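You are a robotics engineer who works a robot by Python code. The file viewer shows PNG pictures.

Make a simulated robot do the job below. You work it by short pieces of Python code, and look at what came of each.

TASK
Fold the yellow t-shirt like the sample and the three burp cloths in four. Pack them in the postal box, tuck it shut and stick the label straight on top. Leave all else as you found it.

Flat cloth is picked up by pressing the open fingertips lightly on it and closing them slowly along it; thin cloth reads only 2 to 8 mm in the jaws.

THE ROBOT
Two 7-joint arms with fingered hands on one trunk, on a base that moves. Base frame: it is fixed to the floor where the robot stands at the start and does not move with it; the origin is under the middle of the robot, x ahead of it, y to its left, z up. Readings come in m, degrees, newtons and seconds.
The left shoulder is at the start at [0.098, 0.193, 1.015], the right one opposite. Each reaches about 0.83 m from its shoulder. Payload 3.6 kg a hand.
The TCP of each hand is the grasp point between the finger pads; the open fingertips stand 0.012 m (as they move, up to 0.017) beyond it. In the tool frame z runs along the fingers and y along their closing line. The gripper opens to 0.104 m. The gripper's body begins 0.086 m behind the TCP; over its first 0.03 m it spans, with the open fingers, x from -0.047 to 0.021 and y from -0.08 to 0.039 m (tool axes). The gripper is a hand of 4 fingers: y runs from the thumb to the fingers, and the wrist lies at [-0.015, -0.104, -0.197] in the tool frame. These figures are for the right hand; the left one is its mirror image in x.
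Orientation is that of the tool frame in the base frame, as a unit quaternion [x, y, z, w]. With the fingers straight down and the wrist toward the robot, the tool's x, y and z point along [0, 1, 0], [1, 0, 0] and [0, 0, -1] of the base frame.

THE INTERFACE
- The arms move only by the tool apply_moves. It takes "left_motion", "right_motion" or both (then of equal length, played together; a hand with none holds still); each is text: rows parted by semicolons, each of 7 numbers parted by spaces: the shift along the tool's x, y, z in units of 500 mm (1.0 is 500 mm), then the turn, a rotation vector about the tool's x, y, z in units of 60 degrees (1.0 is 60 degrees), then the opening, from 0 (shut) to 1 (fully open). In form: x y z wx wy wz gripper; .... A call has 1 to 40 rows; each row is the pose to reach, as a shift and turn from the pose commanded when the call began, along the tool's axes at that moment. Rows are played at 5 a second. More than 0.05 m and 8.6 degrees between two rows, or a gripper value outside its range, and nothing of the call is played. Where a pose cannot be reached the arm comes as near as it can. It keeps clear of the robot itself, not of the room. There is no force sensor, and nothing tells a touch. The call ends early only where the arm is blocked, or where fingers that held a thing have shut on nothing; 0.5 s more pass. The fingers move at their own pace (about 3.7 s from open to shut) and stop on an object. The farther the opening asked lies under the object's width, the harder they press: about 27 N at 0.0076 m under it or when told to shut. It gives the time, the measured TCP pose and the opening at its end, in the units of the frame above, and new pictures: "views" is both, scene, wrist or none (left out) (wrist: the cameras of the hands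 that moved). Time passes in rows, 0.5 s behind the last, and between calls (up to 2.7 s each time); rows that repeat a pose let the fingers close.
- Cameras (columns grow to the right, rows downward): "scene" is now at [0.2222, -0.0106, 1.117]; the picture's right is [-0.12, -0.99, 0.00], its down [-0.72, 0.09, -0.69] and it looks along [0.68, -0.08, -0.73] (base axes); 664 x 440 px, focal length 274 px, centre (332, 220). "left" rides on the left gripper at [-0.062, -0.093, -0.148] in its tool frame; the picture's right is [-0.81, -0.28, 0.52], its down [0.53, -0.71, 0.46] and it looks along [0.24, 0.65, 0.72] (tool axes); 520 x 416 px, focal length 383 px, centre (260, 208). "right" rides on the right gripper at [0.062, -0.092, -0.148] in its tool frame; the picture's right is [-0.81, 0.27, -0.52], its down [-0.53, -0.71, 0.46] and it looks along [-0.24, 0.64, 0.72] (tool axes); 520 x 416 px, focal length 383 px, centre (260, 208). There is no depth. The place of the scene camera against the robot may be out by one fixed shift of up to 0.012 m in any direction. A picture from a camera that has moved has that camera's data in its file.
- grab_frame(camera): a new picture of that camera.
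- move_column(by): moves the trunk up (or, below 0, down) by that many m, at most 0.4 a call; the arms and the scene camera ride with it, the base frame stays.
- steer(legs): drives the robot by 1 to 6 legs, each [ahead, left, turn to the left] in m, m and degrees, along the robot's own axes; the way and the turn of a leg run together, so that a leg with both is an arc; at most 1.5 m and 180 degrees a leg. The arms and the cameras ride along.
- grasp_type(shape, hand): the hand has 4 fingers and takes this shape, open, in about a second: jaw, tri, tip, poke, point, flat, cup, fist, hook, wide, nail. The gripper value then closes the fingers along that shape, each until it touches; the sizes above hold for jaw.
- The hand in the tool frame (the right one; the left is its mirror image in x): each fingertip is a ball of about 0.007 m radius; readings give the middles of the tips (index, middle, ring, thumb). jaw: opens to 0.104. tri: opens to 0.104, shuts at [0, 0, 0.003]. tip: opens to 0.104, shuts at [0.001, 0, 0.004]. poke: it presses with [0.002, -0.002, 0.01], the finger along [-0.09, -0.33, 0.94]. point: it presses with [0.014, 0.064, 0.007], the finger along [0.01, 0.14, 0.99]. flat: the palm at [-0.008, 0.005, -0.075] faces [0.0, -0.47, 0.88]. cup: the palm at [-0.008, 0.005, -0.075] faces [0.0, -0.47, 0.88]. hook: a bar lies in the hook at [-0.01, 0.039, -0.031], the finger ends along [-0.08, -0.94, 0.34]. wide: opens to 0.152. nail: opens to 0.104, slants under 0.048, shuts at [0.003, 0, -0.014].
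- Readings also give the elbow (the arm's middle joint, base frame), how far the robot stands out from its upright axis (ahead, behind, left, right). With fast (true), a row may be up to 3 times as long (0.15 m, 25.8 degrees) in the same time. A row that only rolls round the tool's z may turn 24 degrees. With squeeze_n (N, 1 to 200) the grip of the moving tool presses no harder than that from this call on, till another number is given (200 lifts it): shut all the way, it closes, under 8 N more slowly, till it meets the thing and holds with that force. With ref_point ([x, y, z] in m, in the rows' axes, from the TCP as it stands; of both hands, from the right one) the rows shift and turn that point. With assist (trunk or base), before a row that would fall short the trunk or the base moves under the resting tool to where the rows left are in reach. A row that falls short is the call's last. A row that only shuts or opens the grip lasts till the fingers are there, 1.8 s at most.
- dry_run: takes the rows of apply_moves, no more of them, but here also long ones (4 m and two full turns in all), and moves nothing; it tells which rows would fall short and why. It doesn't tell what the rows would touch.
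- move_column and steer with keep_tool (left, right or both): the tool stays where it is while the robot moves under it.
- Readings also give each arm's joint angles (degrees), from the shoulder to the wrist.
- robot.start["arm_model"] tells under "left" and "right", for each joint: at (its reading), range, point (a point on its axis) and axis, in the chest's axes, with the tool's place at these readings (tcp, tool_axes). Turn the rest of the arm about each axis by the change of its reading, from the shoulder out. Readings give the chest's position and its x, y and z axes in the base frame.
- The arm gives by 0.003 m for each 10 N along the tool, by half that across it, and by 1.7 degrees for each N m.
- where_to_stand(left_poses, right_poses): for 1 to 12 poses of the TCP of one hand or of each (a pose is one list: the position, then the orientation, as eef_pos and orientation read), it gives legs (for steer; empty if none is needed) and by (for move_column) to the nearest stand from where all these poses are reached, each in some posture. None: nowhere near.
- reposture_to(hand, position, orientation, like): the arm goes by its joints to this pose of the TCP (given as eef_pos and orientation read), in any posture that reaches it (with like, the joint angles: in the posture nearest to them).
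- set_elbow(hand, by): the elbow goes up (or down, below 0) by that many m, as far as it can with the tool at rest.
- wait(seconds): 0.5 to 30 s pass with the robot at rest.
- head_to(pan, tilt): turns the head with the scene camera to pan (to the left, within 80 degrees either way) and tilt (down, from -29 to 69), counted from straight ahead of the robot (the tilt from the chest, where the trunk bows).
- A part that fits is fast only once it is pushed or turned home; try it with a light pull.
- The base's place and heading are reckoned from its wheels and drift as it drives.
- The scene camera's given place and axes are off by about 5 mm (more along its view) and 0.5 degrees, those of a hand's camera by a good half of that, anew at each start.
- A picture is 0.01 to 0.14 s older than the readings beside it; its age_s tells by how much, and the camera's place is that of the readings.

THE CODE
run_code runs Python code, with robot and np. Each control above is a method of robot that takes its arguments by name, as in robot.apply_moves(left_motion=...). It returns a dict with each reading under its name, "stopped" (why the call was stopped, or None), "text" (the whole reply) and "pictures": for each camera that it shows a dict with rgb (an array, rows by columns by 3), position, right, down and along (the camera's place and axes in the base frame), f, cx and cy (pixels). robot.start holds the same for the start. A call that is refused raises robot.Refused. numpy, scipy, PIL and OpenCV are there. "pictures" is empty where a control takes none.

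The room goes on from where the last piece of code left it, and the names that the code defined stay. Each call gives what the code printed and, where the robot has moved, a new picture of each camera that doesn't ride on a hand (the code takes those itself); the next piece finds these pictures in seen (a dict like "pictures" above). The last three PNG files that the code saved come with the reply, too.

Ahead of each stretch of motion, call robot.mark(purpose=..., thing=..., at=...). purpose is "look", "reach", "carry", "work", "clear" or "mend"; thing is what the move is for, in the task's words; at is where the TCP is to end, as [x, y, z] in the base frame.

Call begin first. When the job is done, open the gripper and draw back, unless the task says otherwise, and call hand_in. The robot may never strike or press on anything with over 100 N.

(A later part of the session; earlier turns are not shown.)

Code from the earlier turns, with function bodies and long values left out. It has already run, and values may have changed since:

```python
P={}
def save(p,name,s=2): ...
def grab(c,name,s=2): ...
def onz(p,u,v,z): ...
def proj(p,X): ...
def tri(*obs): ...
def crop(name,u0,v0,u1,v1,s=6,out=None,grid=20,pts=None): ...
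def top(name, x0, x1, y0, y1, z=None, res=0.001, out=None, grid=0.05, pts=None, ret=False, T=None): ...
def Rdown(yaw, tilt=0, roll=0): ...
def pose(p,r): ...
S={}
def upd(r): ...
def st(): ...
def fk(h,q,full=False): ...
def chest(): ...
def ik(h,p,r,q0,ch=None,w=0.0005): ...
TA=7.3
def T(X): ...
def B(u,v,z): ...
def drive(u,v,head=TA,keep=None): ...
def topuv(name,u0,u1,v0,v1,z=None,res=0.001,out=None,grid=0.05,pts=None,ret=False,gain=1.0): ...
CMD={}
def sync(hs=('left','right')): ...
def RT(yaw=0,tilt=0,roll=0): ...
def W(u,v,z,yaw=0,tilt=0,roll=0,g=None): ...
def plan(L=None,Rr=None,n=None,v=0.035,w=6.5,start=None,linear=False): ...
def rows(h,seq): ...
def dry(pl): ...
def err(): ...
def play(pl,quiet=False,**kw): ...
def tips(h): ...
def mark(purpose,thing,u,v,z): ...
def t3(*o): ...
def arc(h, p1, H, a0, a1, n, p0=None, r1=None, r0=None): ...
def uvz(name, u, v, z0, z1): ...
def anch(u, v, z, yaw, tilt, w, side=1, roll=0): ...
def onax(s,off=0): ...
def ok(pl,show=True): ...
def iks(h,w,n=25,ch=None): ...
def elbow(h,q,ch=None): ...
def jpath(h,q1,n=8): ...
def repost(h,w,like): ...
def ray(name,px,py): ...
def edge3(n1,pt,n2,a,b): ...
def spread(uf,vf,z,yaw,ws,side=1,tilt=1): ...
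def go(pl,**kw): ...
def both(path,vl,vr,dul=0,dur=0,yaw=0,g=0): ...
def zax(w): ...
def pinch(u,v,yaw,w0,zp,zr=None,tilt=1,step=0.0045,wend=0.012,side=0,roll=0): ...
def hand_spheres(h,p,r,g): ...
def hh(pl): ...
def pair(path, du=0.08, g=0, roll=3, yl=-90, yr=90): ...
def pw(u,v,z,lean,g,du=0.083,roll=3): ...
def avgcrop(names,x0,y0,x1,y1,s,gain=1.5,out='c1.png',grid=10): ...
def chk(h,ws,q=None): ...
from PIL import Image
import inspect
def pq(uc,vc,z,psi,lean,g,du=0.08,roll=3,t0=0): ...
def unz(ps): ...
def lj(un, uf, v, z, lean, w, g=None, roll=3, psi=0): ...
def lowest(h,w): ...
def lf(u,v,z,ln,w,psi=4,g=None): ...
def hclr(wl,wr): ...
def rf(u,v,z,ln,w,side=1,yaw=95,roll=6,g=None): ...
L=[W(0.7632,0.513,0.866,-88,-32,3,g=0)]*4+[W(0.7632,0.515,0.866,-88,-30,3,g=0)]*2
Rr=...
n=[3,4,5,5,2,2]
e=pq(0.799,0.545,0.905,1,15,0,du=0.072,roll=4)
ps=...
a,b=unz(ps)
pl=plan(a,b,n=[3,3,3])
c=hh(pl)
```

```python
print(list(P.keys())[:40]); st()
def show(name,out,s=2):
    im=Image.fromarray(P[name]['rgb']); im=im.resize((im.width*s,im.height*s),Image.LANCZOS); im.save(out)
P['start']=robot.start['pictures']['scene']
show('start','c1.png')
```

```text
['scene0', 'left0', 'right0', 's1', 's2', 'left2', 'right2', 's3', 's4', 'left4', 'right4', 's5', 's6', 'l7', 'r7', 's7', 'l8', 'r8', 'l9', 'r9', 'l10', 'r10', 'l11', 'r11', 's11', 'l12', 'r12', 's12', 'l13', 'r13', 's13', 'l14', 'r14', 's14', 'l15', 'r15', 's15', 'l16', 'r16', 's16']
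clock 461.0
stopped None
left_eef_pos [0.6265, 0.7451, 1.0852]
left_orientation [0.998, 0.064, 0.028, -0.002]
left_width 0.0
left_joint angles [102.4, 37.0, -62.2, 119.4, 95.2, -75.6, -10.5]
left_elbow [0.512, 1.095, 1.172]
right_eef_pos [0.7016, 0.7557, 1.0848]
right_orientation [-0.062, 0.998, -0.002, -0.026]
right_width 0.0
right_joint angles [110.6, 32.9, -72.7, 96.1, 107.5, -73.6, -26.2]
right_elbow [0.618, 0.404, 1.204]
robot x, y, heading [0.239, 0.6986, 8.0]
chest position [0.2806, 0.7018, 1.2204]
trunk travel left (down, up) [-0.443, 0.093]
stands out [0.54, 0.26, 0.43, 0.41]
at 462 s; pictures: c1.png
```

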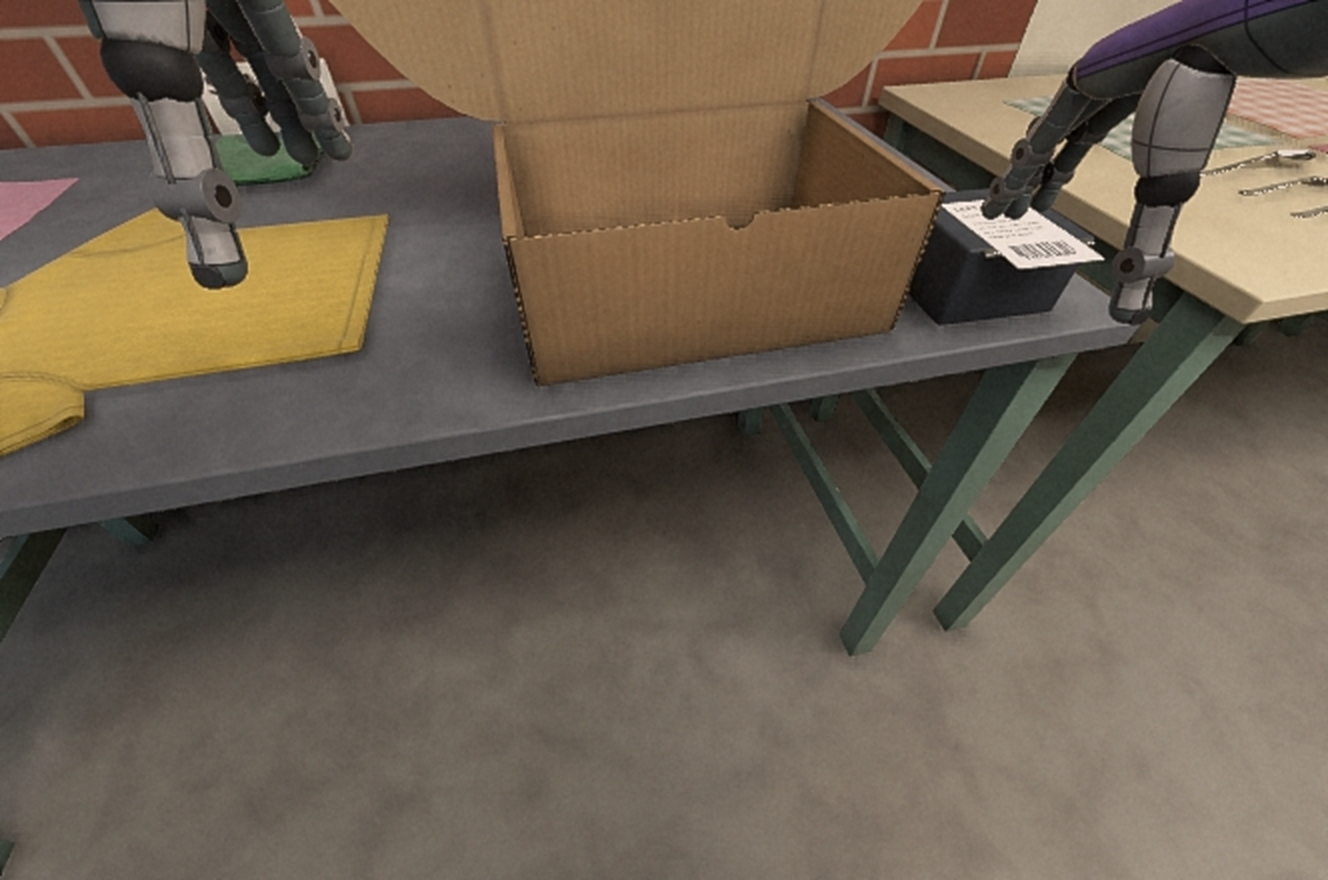

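```python
show('right0','c1.png'); show('s1','c2.png'); show('right2','c3.png')
```

```text
at 462 s; pictures: c1.png, c2.png, c3.png
```

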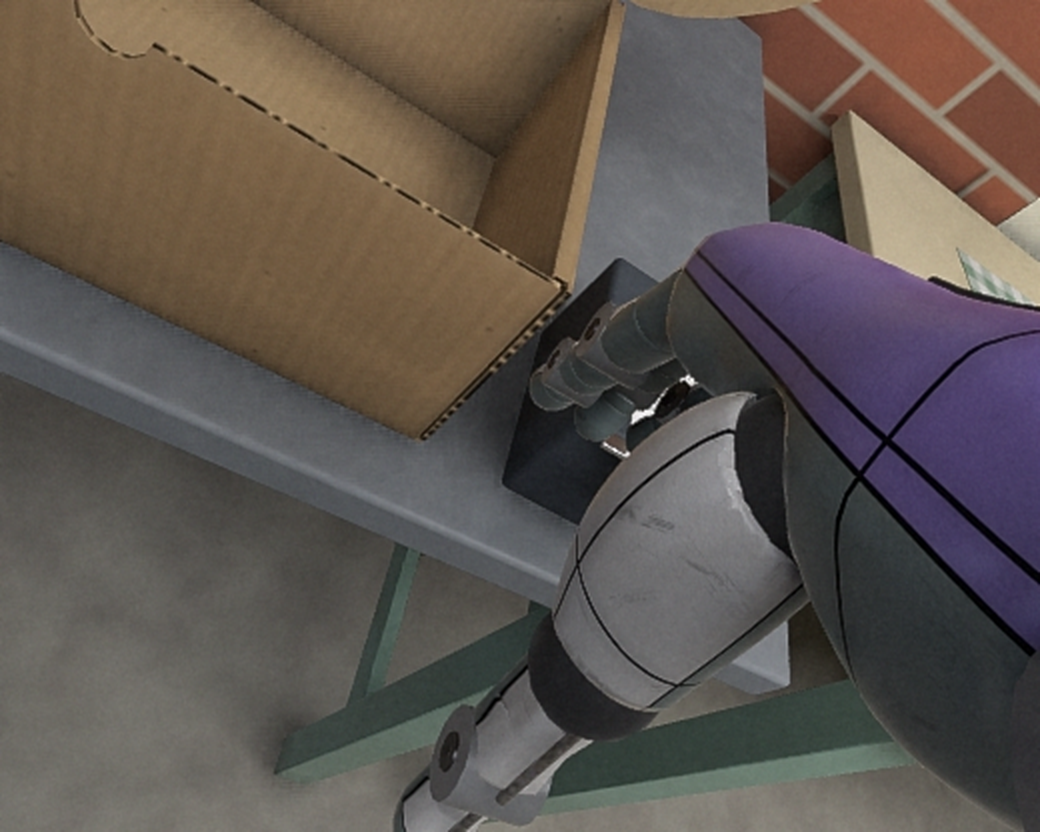

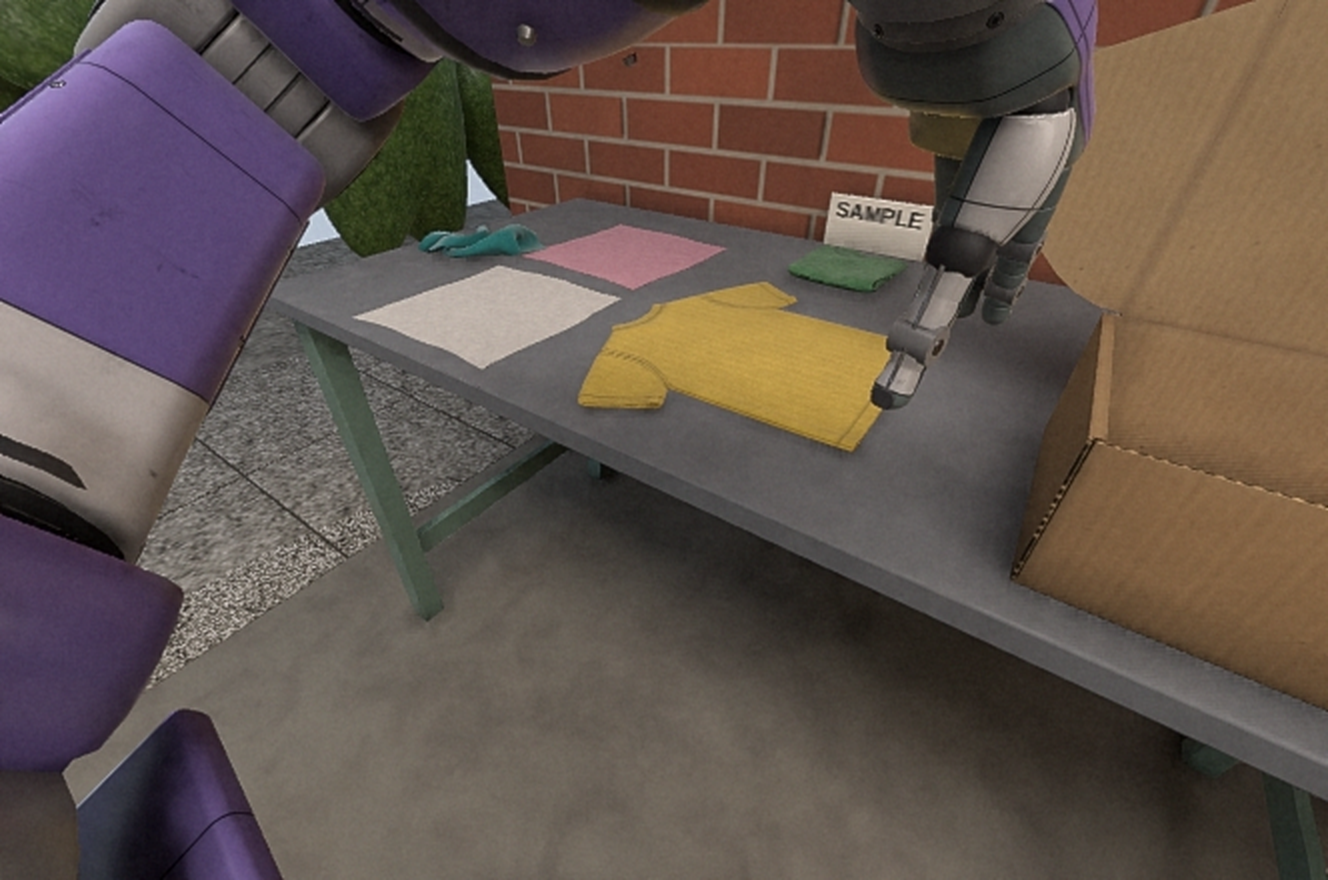

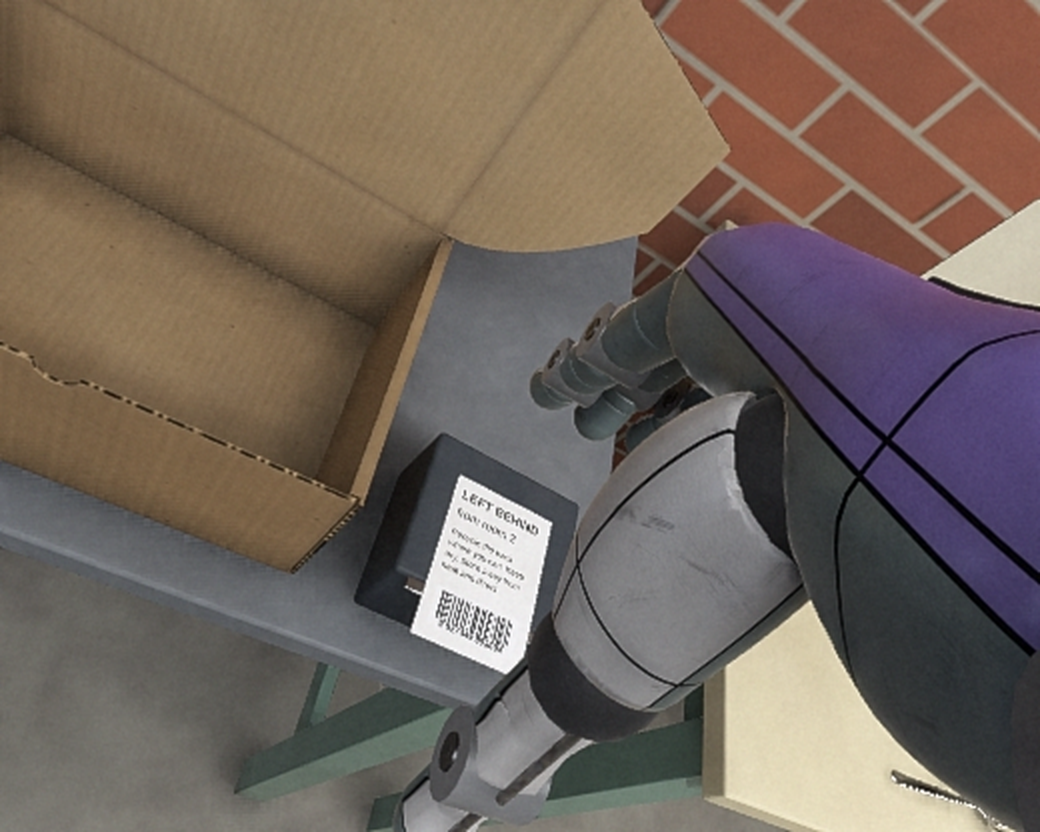

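```python
def project(name,X):
    p=P[name]; d=np.array(X)-np.array(p['position'])
    z=d@np.array(p['along'])
    return (p['cx']+p['f']*(d@np.array(p['right']))/z, p['cy']+p['f']*(d@np.array(p['down']))/z, z)
c=[]
for k,p in P.items():
    try:
        x,y,z=project(k,B(0.79,-0.03,1.21))
        h,w=p['rgb'].shape[:2]
        if z>0.05 and 10<x<w-10 and 10<y<h-10: c.append((k,int(x),int(y),round(z,2)))
    except Exception as e: pass
print(c)
for i,k in enumerate([x[0] for x in c][:3]): show(k,'c%d.png'%(i+1))
```

```text
[('s2', 584, 115, np.float64(0.46)), ('s5', 625, 285, np.float64(0.43))]
at 462 s; pictures: c1.png, c2.png
```

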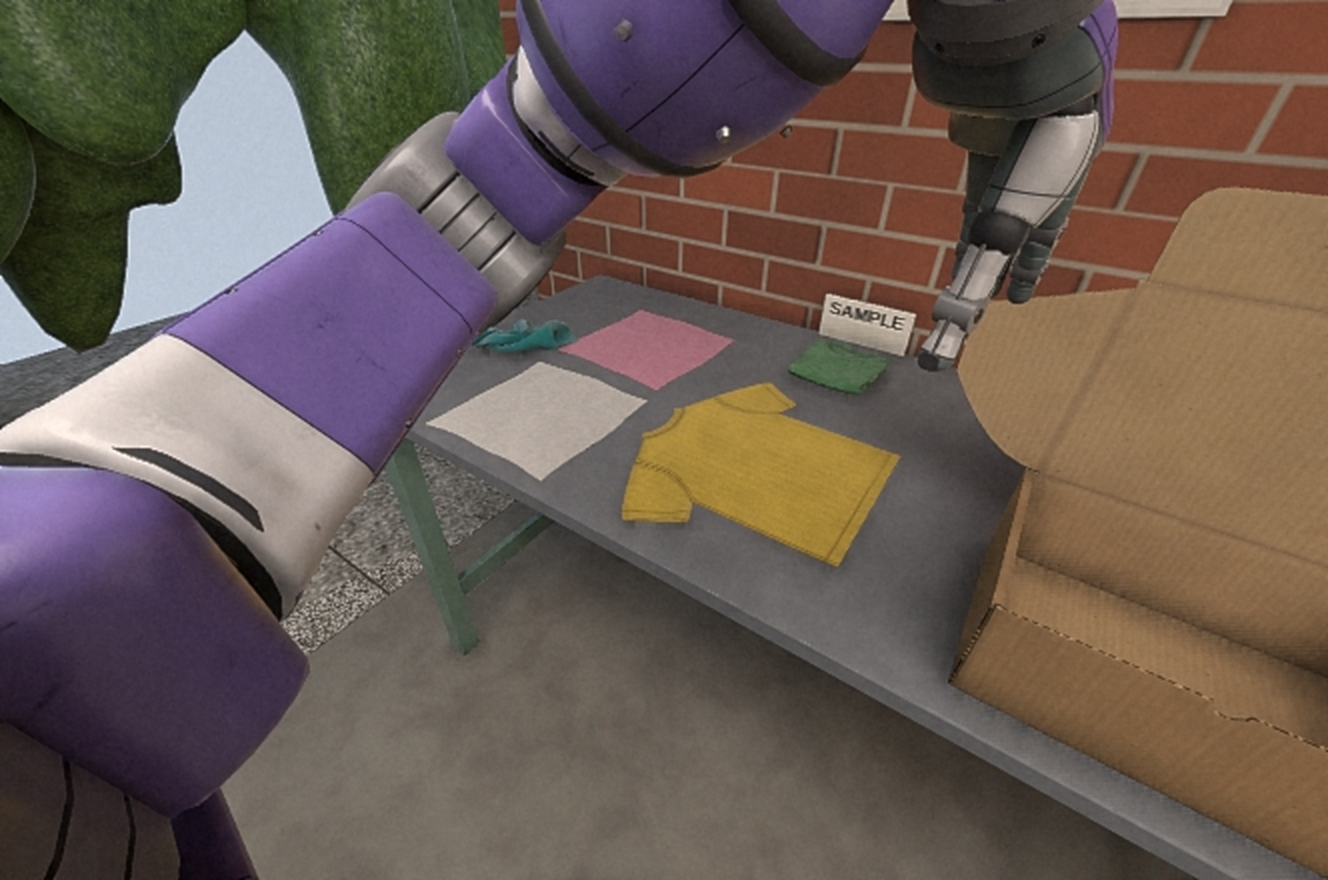

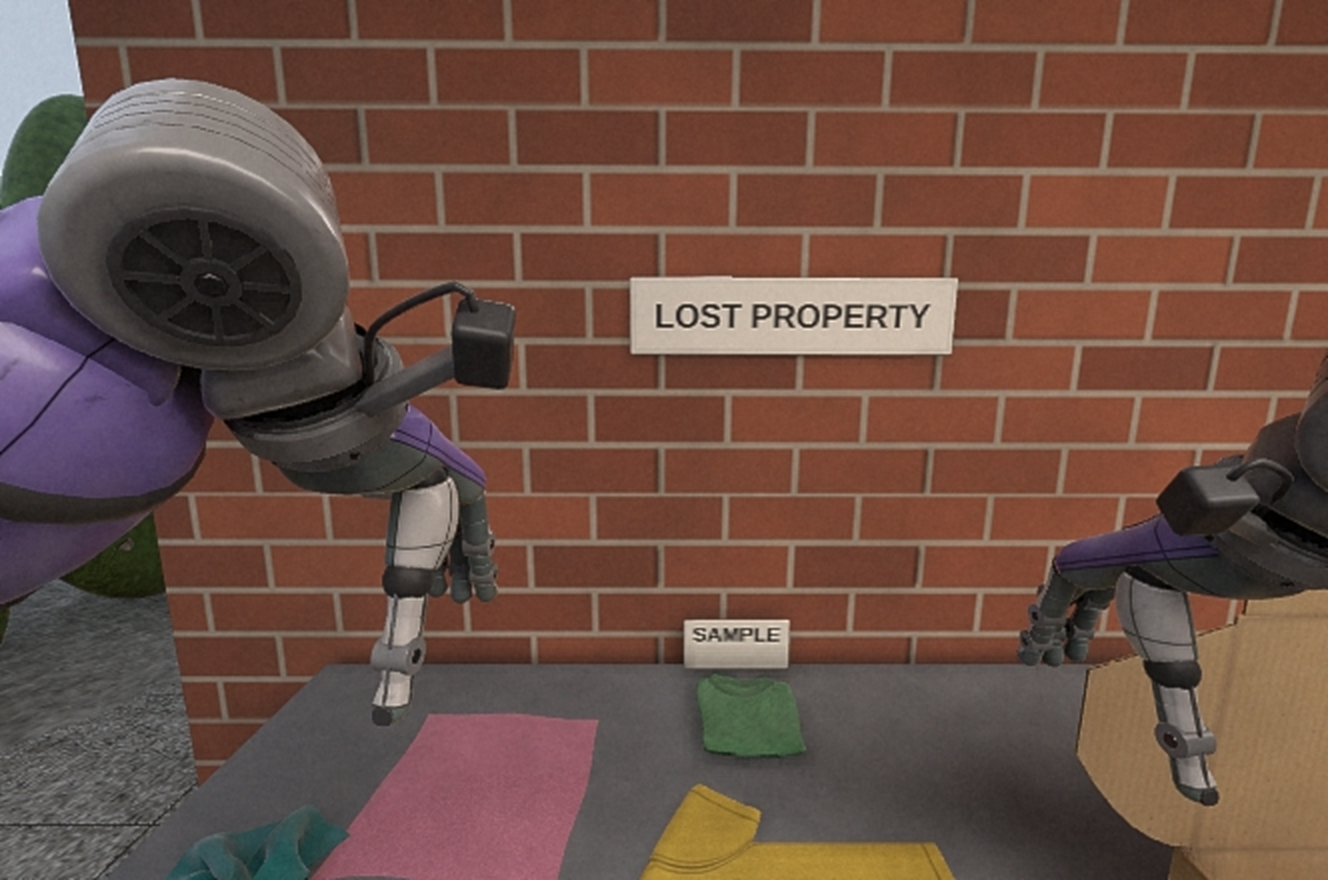

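```python
def base_uv():
    x,y,h=S['robot x, y, heading']; t=T(np.array([x,y,0])); return t[0],t[1],h
def drive2(pts,head=TA,**kw):
    u,v,h=base_uv(); legs=[]
    for (u1,v1) in pts:
        a=np.radians(TA-h); du,dv=u1-u,v1-v
        legs.append([float(du*np.cos(a)-dv*np.sin(a)),float(du*np.sin(a)+dv*np.cos(a)),float(head-h)]); u,v,h=u1,v1,head
    g={k:CMD[k][2] for k in ('left','right')}
    r=upd(robot.steer(legs=legs,**kw)); sync()
    for k in g: CMD[k][2]=g[k]
    print(legs,r['stopped'],np.round(base_uv(),4)); return r
mark('carry','pink and teal burp cloths',0.655,-0.15,1.085)
r=drive2([(0.225,0.40),(0.225,-0.15)])
st(); print(T(np.array(S['left_eef_pos'])),T(np.array(S['right_eef_pos'])))
grab('scene','s223',2); grab('left','l223',2); grab('right','r223',2)
```

```text
[[-0.10403038825223643, -0.26131757901715513, -0.7000000000000002], [0.0, -0.55, 0.0]] None [ 0.2167 -0.1409  6.7   ]
clock 469.8
stopped None
left_eef_pos [0.6193, -0.0678, 1.0855]
left_orientation [0.998, 0.056, 0.027, -0.002]
left_width 0.0
left_joint angles [102.4, 36.9, -62.2, 119.2, 95.3, -75.7, -10.6]
left_elbow [0.51, 0.283, 1.172]
right_eef_pos [0.6944, -0.0587, 1.0855]
right_orientation [-0.054, 0.998, -0.001, -0.026]
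right_width 0.0
right_joint angles [110.6, 32.9, -72.6, 96.0, 107.6, -73.7, -26.2]
right_elbow [0.605, -0.409, 1.204]
robot x, y, heading [0.2328, -0.1122, 6.7]
chest position [0.2723, -0.106, 1.2205]
trunk travel left (down, up) [-0.443, 0.094]
stands out [0.54, 0.26, 0.43, 0.41]
[ 0.6057 -0.1459  1.0855] [ 0.6813 -0.1465  1.0855]
at 470 s; pictures: scene, s223.png, l223.png, r223.png
```

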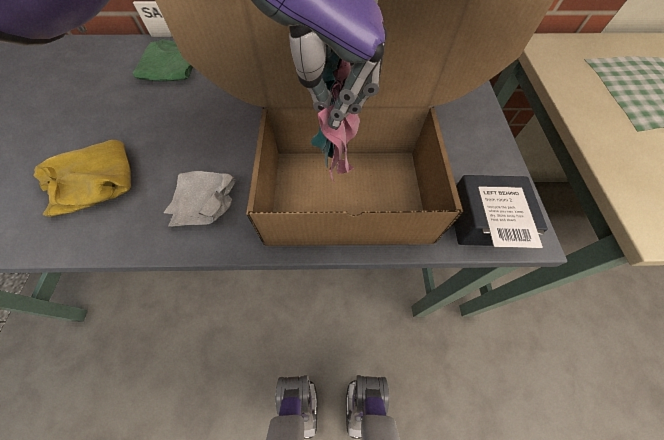

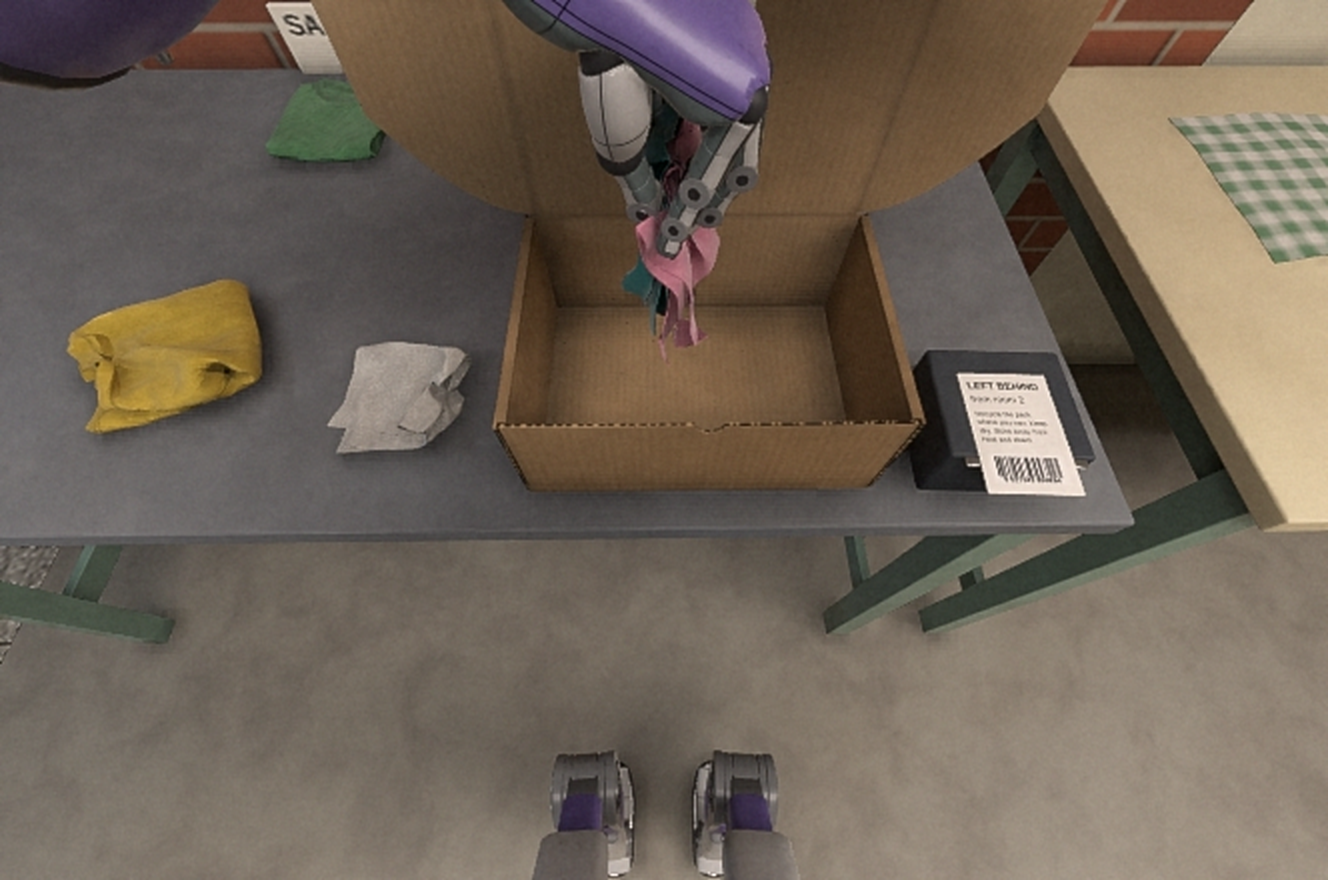

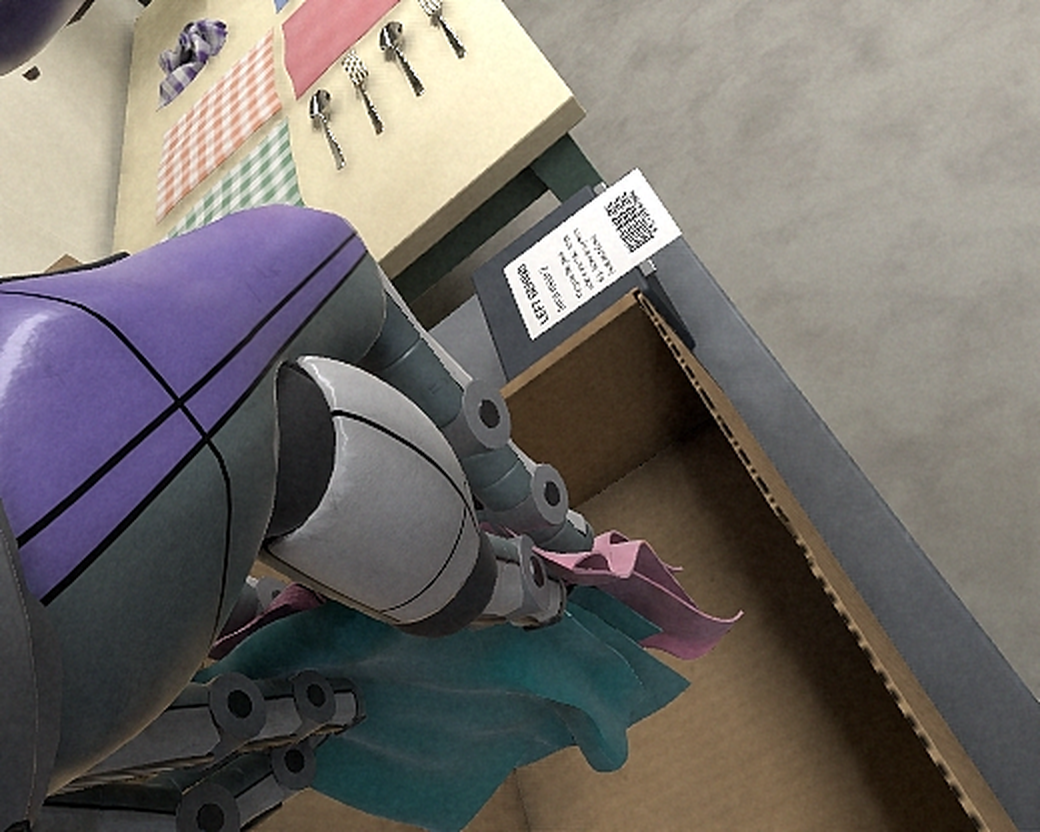

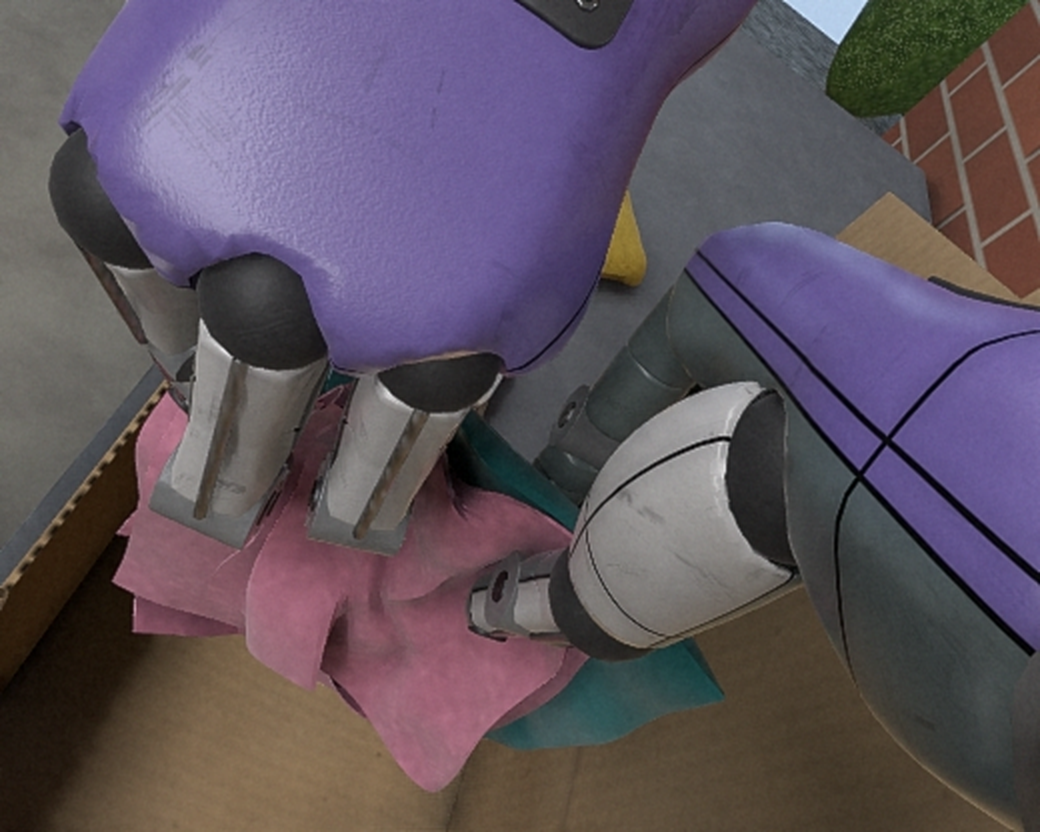

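```python
for i in range(4): grab('scene','s223_%d'%i,0)
avgcrop(['s223_%d'%i for i in range(4)],235,95,360,255,7,1.4,'c1.png',10)
avgcrop(['s223_%d'%i for i in range(4)],395,95,560,260,7,1.4,'c2.png',10)
for i in range(3): grab('left','l223_%d'%i,0)
avgcrop(['l223_%d'%i for i in range(3)],225,70,385,230,7,1.2,'c3.png',10)
```

```text
at 470 s; pictures: c1.png, c2.png, c3.png
```

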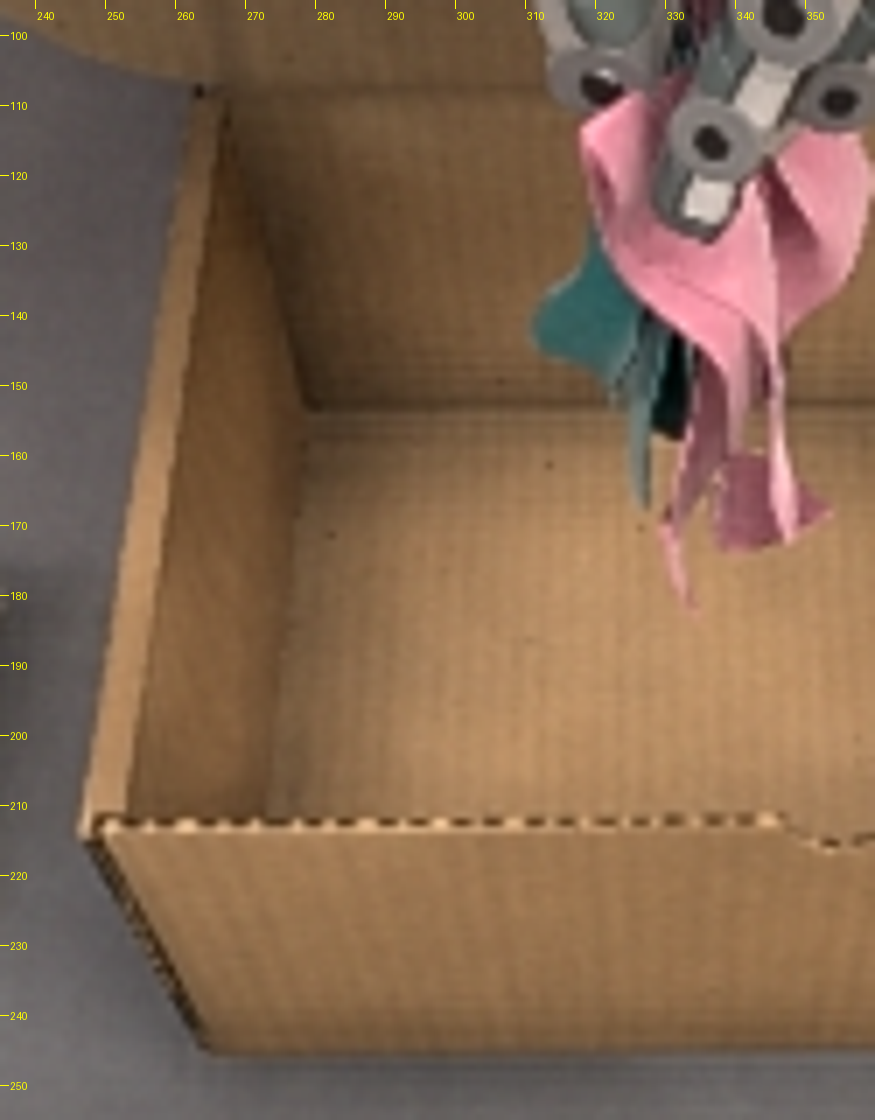

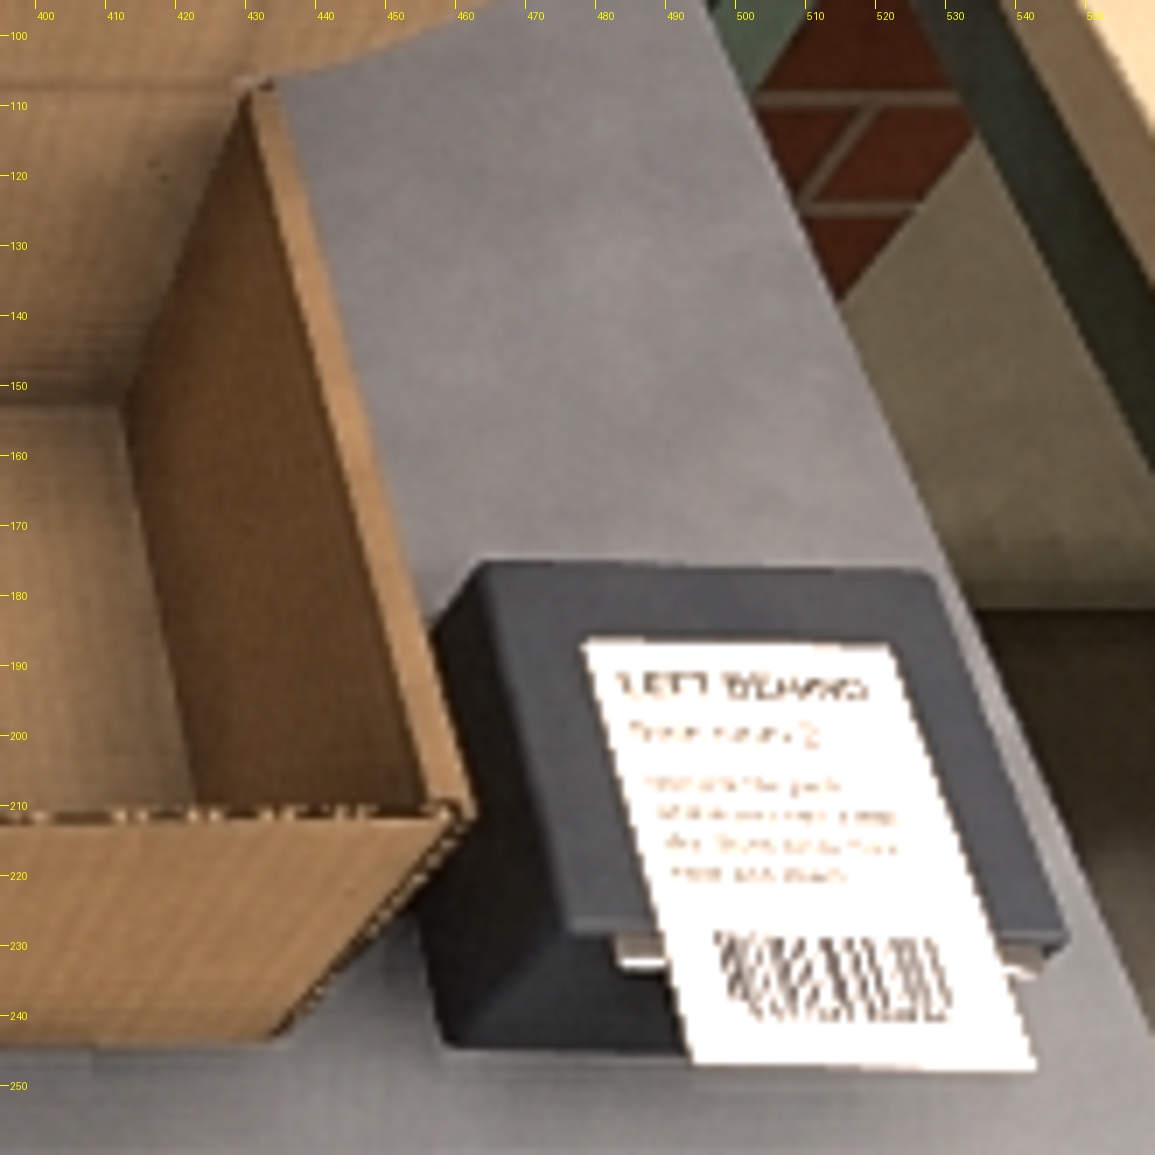

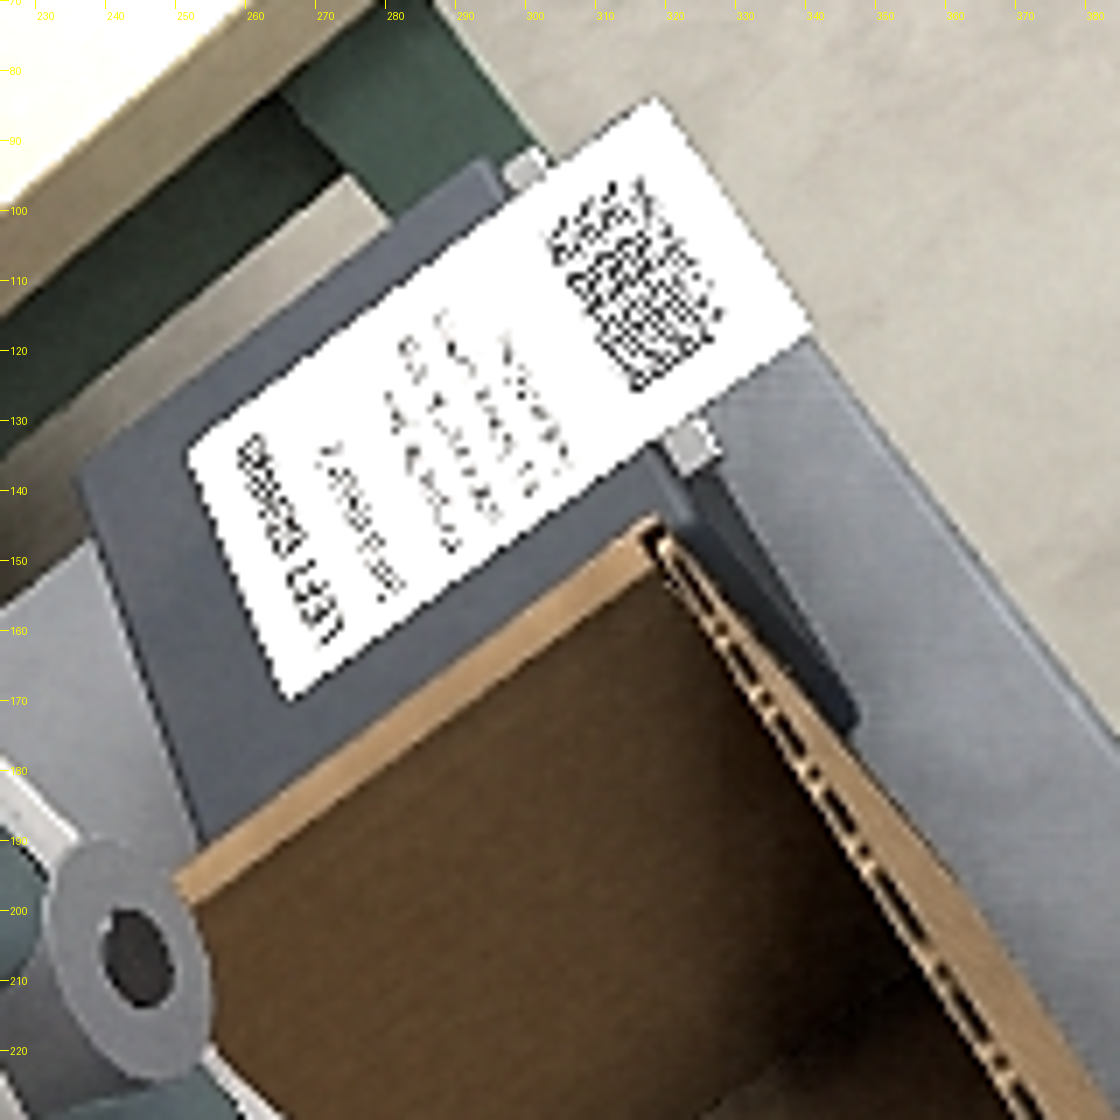

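```python
def oz(n,x,y,z): return np.round(T(onz(n,x,y,z)),4)
print('front bottom',oz('s223',264.5,245,0.823),oz('s223',435,244,0.823))
print('back inner bottom',oz('s223',278.3,153,0.826),oz('s223',412,152.5,0.826))
for z in (0.935,0.945,0.955):
    print(z,'front rim outer',oz('s223',246.2,214,z),oz('s223',463,212,z),'inner',oz('s223',253,212,z),oz('s223',455.8,210,z),'back',oz('s223',267,108,z),oz('s223',430,107,z))
print('rim corner',t3(('l223',319,143.3),('s223',463,212)))
print('label',[t3(('l223',a,b),('s223',c,d)) for a,b,c,d in ((266.3,170.3,478,186),(251.5,134.5,522,187),(318.5,83.6,543.2,248),(341,117,494,247))])
print('disp',[t3(('l223',a,b),('s223',c,d)) for a,b,c,d in ((236,137.5,528,176.5),(294,92.5,547.5,228),(348,172.5,458.5,244.5))])
print('table edge',oz('s223',300,265,0.823),oz('s223',565,261.5,0.823))
```

```text
front bottom [ 0.5674 -0.0182  0.823 ] [ 0.5649 -0.338   0.823 ]
back inner bottom [ 0.7889 -0.0274  0.826 ] [ 0.786  -0.3274  0.826 ]
0.935 front rim outer [ 0.5714 -0.0143  0.935 ] [ 0.5702 -0.3446  0.935 ] inner [ 0.5748 -0.0243  0.935 ] [ 0.5738 -0.3344  0.935 ] back [ 0.8041 -0.0234  0.935 ] [ 0.8024 -0.3364  0.935 ]
0.945 front rim outer [ 0.5658 -0.0178  0.945 ] [ 0.5646 -0.3391  0.945 ] inner [ 0.569  -0.0275  0.945 ] [ 0.5681 -0.3292  0.945 ] back [ 0.7921 -0.0267  0.945 ] [ 0.7904 -0.3311  0.945 ]
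0.955 front rim outer [ 0.5601 -0.0213  0.955 ] [ 0.559  -0.3335  0.955 ] inner [ 0.5633 -0.0307  0.955 ] [ 0.5624 -0.3239  0.955 ] back [ 0.78   -0.0299  0.955 ] [ 0.7784 -0.3257  0.955 ]
rim corner (array([ 0.5587, -0.3332,  0.9528]), [0.0017, 0.0017])
label [(array([ 0.6345, -0.396 ,  0.908 ]), [0.0019, 0.0019]), (array([ 0.6323, -0.4723,  0.9066]), [0.0018, 0.0018]), (array([ 0.5211, -0.4693,  0.9042]), [0.0011, 0.0011]), (array([ 0.5243, -0.3945,  0.9034]), [0.0009, 0.0009])]
disp [(array([ 0.6559, -0.4923,  0.9045]), [0.002, 0.002]), (array([ 0.5535, -0.4864,  0.906 ]), [0.002, 0.002]), (array([ 0.5569, -0.3741,  0.8366]), [0.001, 0.001])]
table edge [ 0.5274 -0.0863  0.823 ] [ 0.5272 -0.5678  0.823 ]
at 470 s; pictures: none, as the robot has not moved
```

```python
OBS={'front':((0.566,-0.339,0.82),(0.570,-0.018,0.946)),'left':((0.566,-0.027,0.82),(0.79,-0.018,0.946)),'right':((0.566,-0.339,0.82),(0.79,-0.329,0.946)),
     'back':((0.787,-0.339,0.82),(0.792,-0.018,0.946)),'lid':((0.787,-0.44,0.946),(0.792,0.085,1.25)),'disp':((0.521,-0.492,0.82),(0.657,-0.372,0.907))}
def allsph(h,w):
    s=hand_spheres(h,*w)
    wr=T(w[0]+w[1].apply([-0.015 if h=='right' else 0.015,-0.104,-0.197]))
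    return np.vstack([s,np.r_[wr,0.052]])
def boxclr(h,w,obs=None):
    s=allsph(h,w); out={}
    for k,(lo,hi) in (obs or OBS).items():
        d=np.linalg.norm(np.maximum(0,np.maximum(np.array(lo)-s[:,:3],s[:,:3]-np.array(hi))),axis=1)-s[:,3]
        out[k]=float(d.min())
    return out
def plclr(pl,obs=None,pr=True):
    res={}
    for h,rows_ in pl.items():
        for i,w in enumerate(rows_):
            for k,d in boxclr(h,w,obs).items():
                if (h,k) not in res or d<res[(h,k)][0]: res[(h,k)]=(round(d,3),i)
    if pr: print({k:v for k,v in res.items() if v[0]<0.04})
    return min(v[0] for v in res.values())
def pq2(uc,vc,z,lean,g,du=0.077,rl=7,rr=-1,psi=0):
    return (W(uc-du/2,vc,z,-90+psi,-lean,rl,g=g),W(uc+du/2,vc,z,90+psi,lean,rr,g=g))
uc=0.668
ps=[pq2(uc,-0.105,1.02,0,0),pq2(uc,-0.097,0.965,0,0),pq2(uc,-0.113,0.928,5,0),pq2(uc,-0.152,0.888,12,0),pq2(uc,-0.192,0.862,18,0),pq2(uc,-0.208,0.849,19,0)]
a,b=unz(ps)
pl=plan(a,b,n=[3,2,2,3,3,2]); c=hh(pl); print(np.round(c,3)); plclr(pl); print(ok(pl))
chk('left',a); chk('right',b)
```

```text
[0.019 0.019 0.019 0.019 0.019 0.019 0.019 0.019 0.019 0.019 0.019 0.019
 0.019 0.019 0.019]
{('left', 'front'): (0.026, 12), ('right', 'right'): (-0.008, 14), ('right', 'back'): (0.035, 12), ('right', 'lid'): (0.017, 14), ('right', 'disp'): (0.037, 14)}
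True
left [ 0.63  -0.105  1.02 ] [ 94.  46. -65. 121.  89. -69. -21.] 0.0
left [ 0.63  -0.097  0.965] [ 87.  48. -68. 120.  84. -64. -25.] 0.0
left [ 0.63  -0.113  0.928] [ 87.  42. -72. 118.  76. -65. -21.] 0.0
left [ 0.63  -0.152  0.888] [ 87.  31. -78. 111.  67. -70. -15.] 0.0
left [ 0.63  -0.192  0.862] [ 87.  20. -83. 103.  62. -73. -12.] 0.0
left [ 0.63  -0.208  0.849] [ 87.  16. -84.  99.  61. -73. -11.] 0.0
right [ 0.706 -0.105  1.02 ] [106.  26. -77.  91.  99. -66. -30.] 0.0
right [ 0.707 -0.097  0.965] [101.  25. -80.  90.  96. -61. -32.] 0.0
right [ 0.706 -0.113  0.928] [ 94.  29. -79.  90.  97. -56. -40.] 0.0
right [ 0.706 -0.152  0.888] [ 84.  35. -74.  88. 104. -52. -56.] 0.0
right [ 0.706 -0.192  0.862] [ 77.  39. -68.  83. 113. -54. -71.] 0.0
right [ 0.706 -0.208  0.849] [ 74.  40. -66.  81. 116. -55. -76.] 0.0
at 470 s; pictures: scene
```

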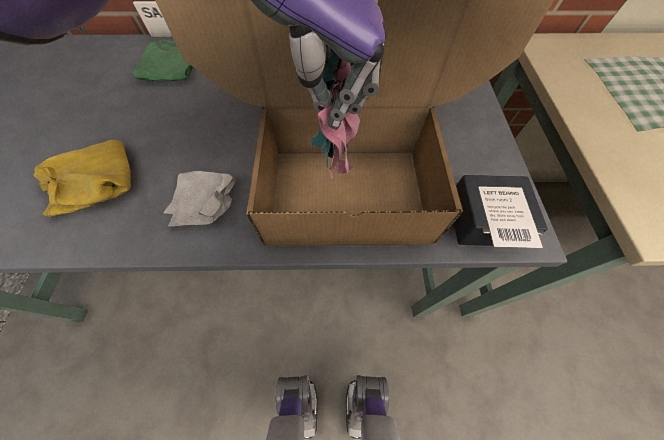

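```python
ps=[pq2(uc,-0.100,1.02,0,0),pq2(uc,-0.090,0.965,0,0),pq2(uc,-0.108,0.928,5,0),pq2(uc,-0.147,0.889,10,0),pq2(uc,-0.185,0.863,12,0),pq2(uc,-0.203,0.850,11,0)]
a,b=unz(ps)
pl=plan(a,b,n=[3,2,2,3,3,2]); c=hh(pl); m=plclr(pl)
if min(c)>0.008 and m>0.008:
    mark('carry','pink and teal burp cloths',uc,-0.203,0.85)
    go(pl)
grab('scene','s224',0); grab('left','l224',2); grab('right','r224',2)
crop('s224',240,90,470,250,6,out='c1.png',grid=0)
```

```text
{('left', 'front'): (0.026, 14), ('left', 'left'): (0.037, 5), ('right', 'right'): (0.01, 14), ('right', 'back'): (0.035, 13), ('right', 'lid'): (0.017, 14)}
["left joints allow a turn about the tool's z of: [80.0, -100.0]", "right joints allow a turn about the tool's z of: [30.0, -130.0]"]
rows 15 clock 473.4
left at [ 0.63   -0.2031  0.8508] off mm [ 0.5 -0.1  0.8] deg 0.09 w 0.0 jaw q [82.7, 21.9, -79.9, 102.9, 61.0, -67.1, -14.9]
right at [ 0.7057 -0.2033  0.8502] off mm [-0.8 -0.3  0.2] deg 0.37 w 0.0 jaw q [80.6, 39.6, -73.2, 84.3, 107.8, -53.9, -65.5]
at 475 s; pictures: scene, l224.png, r224.png, c1.png
```

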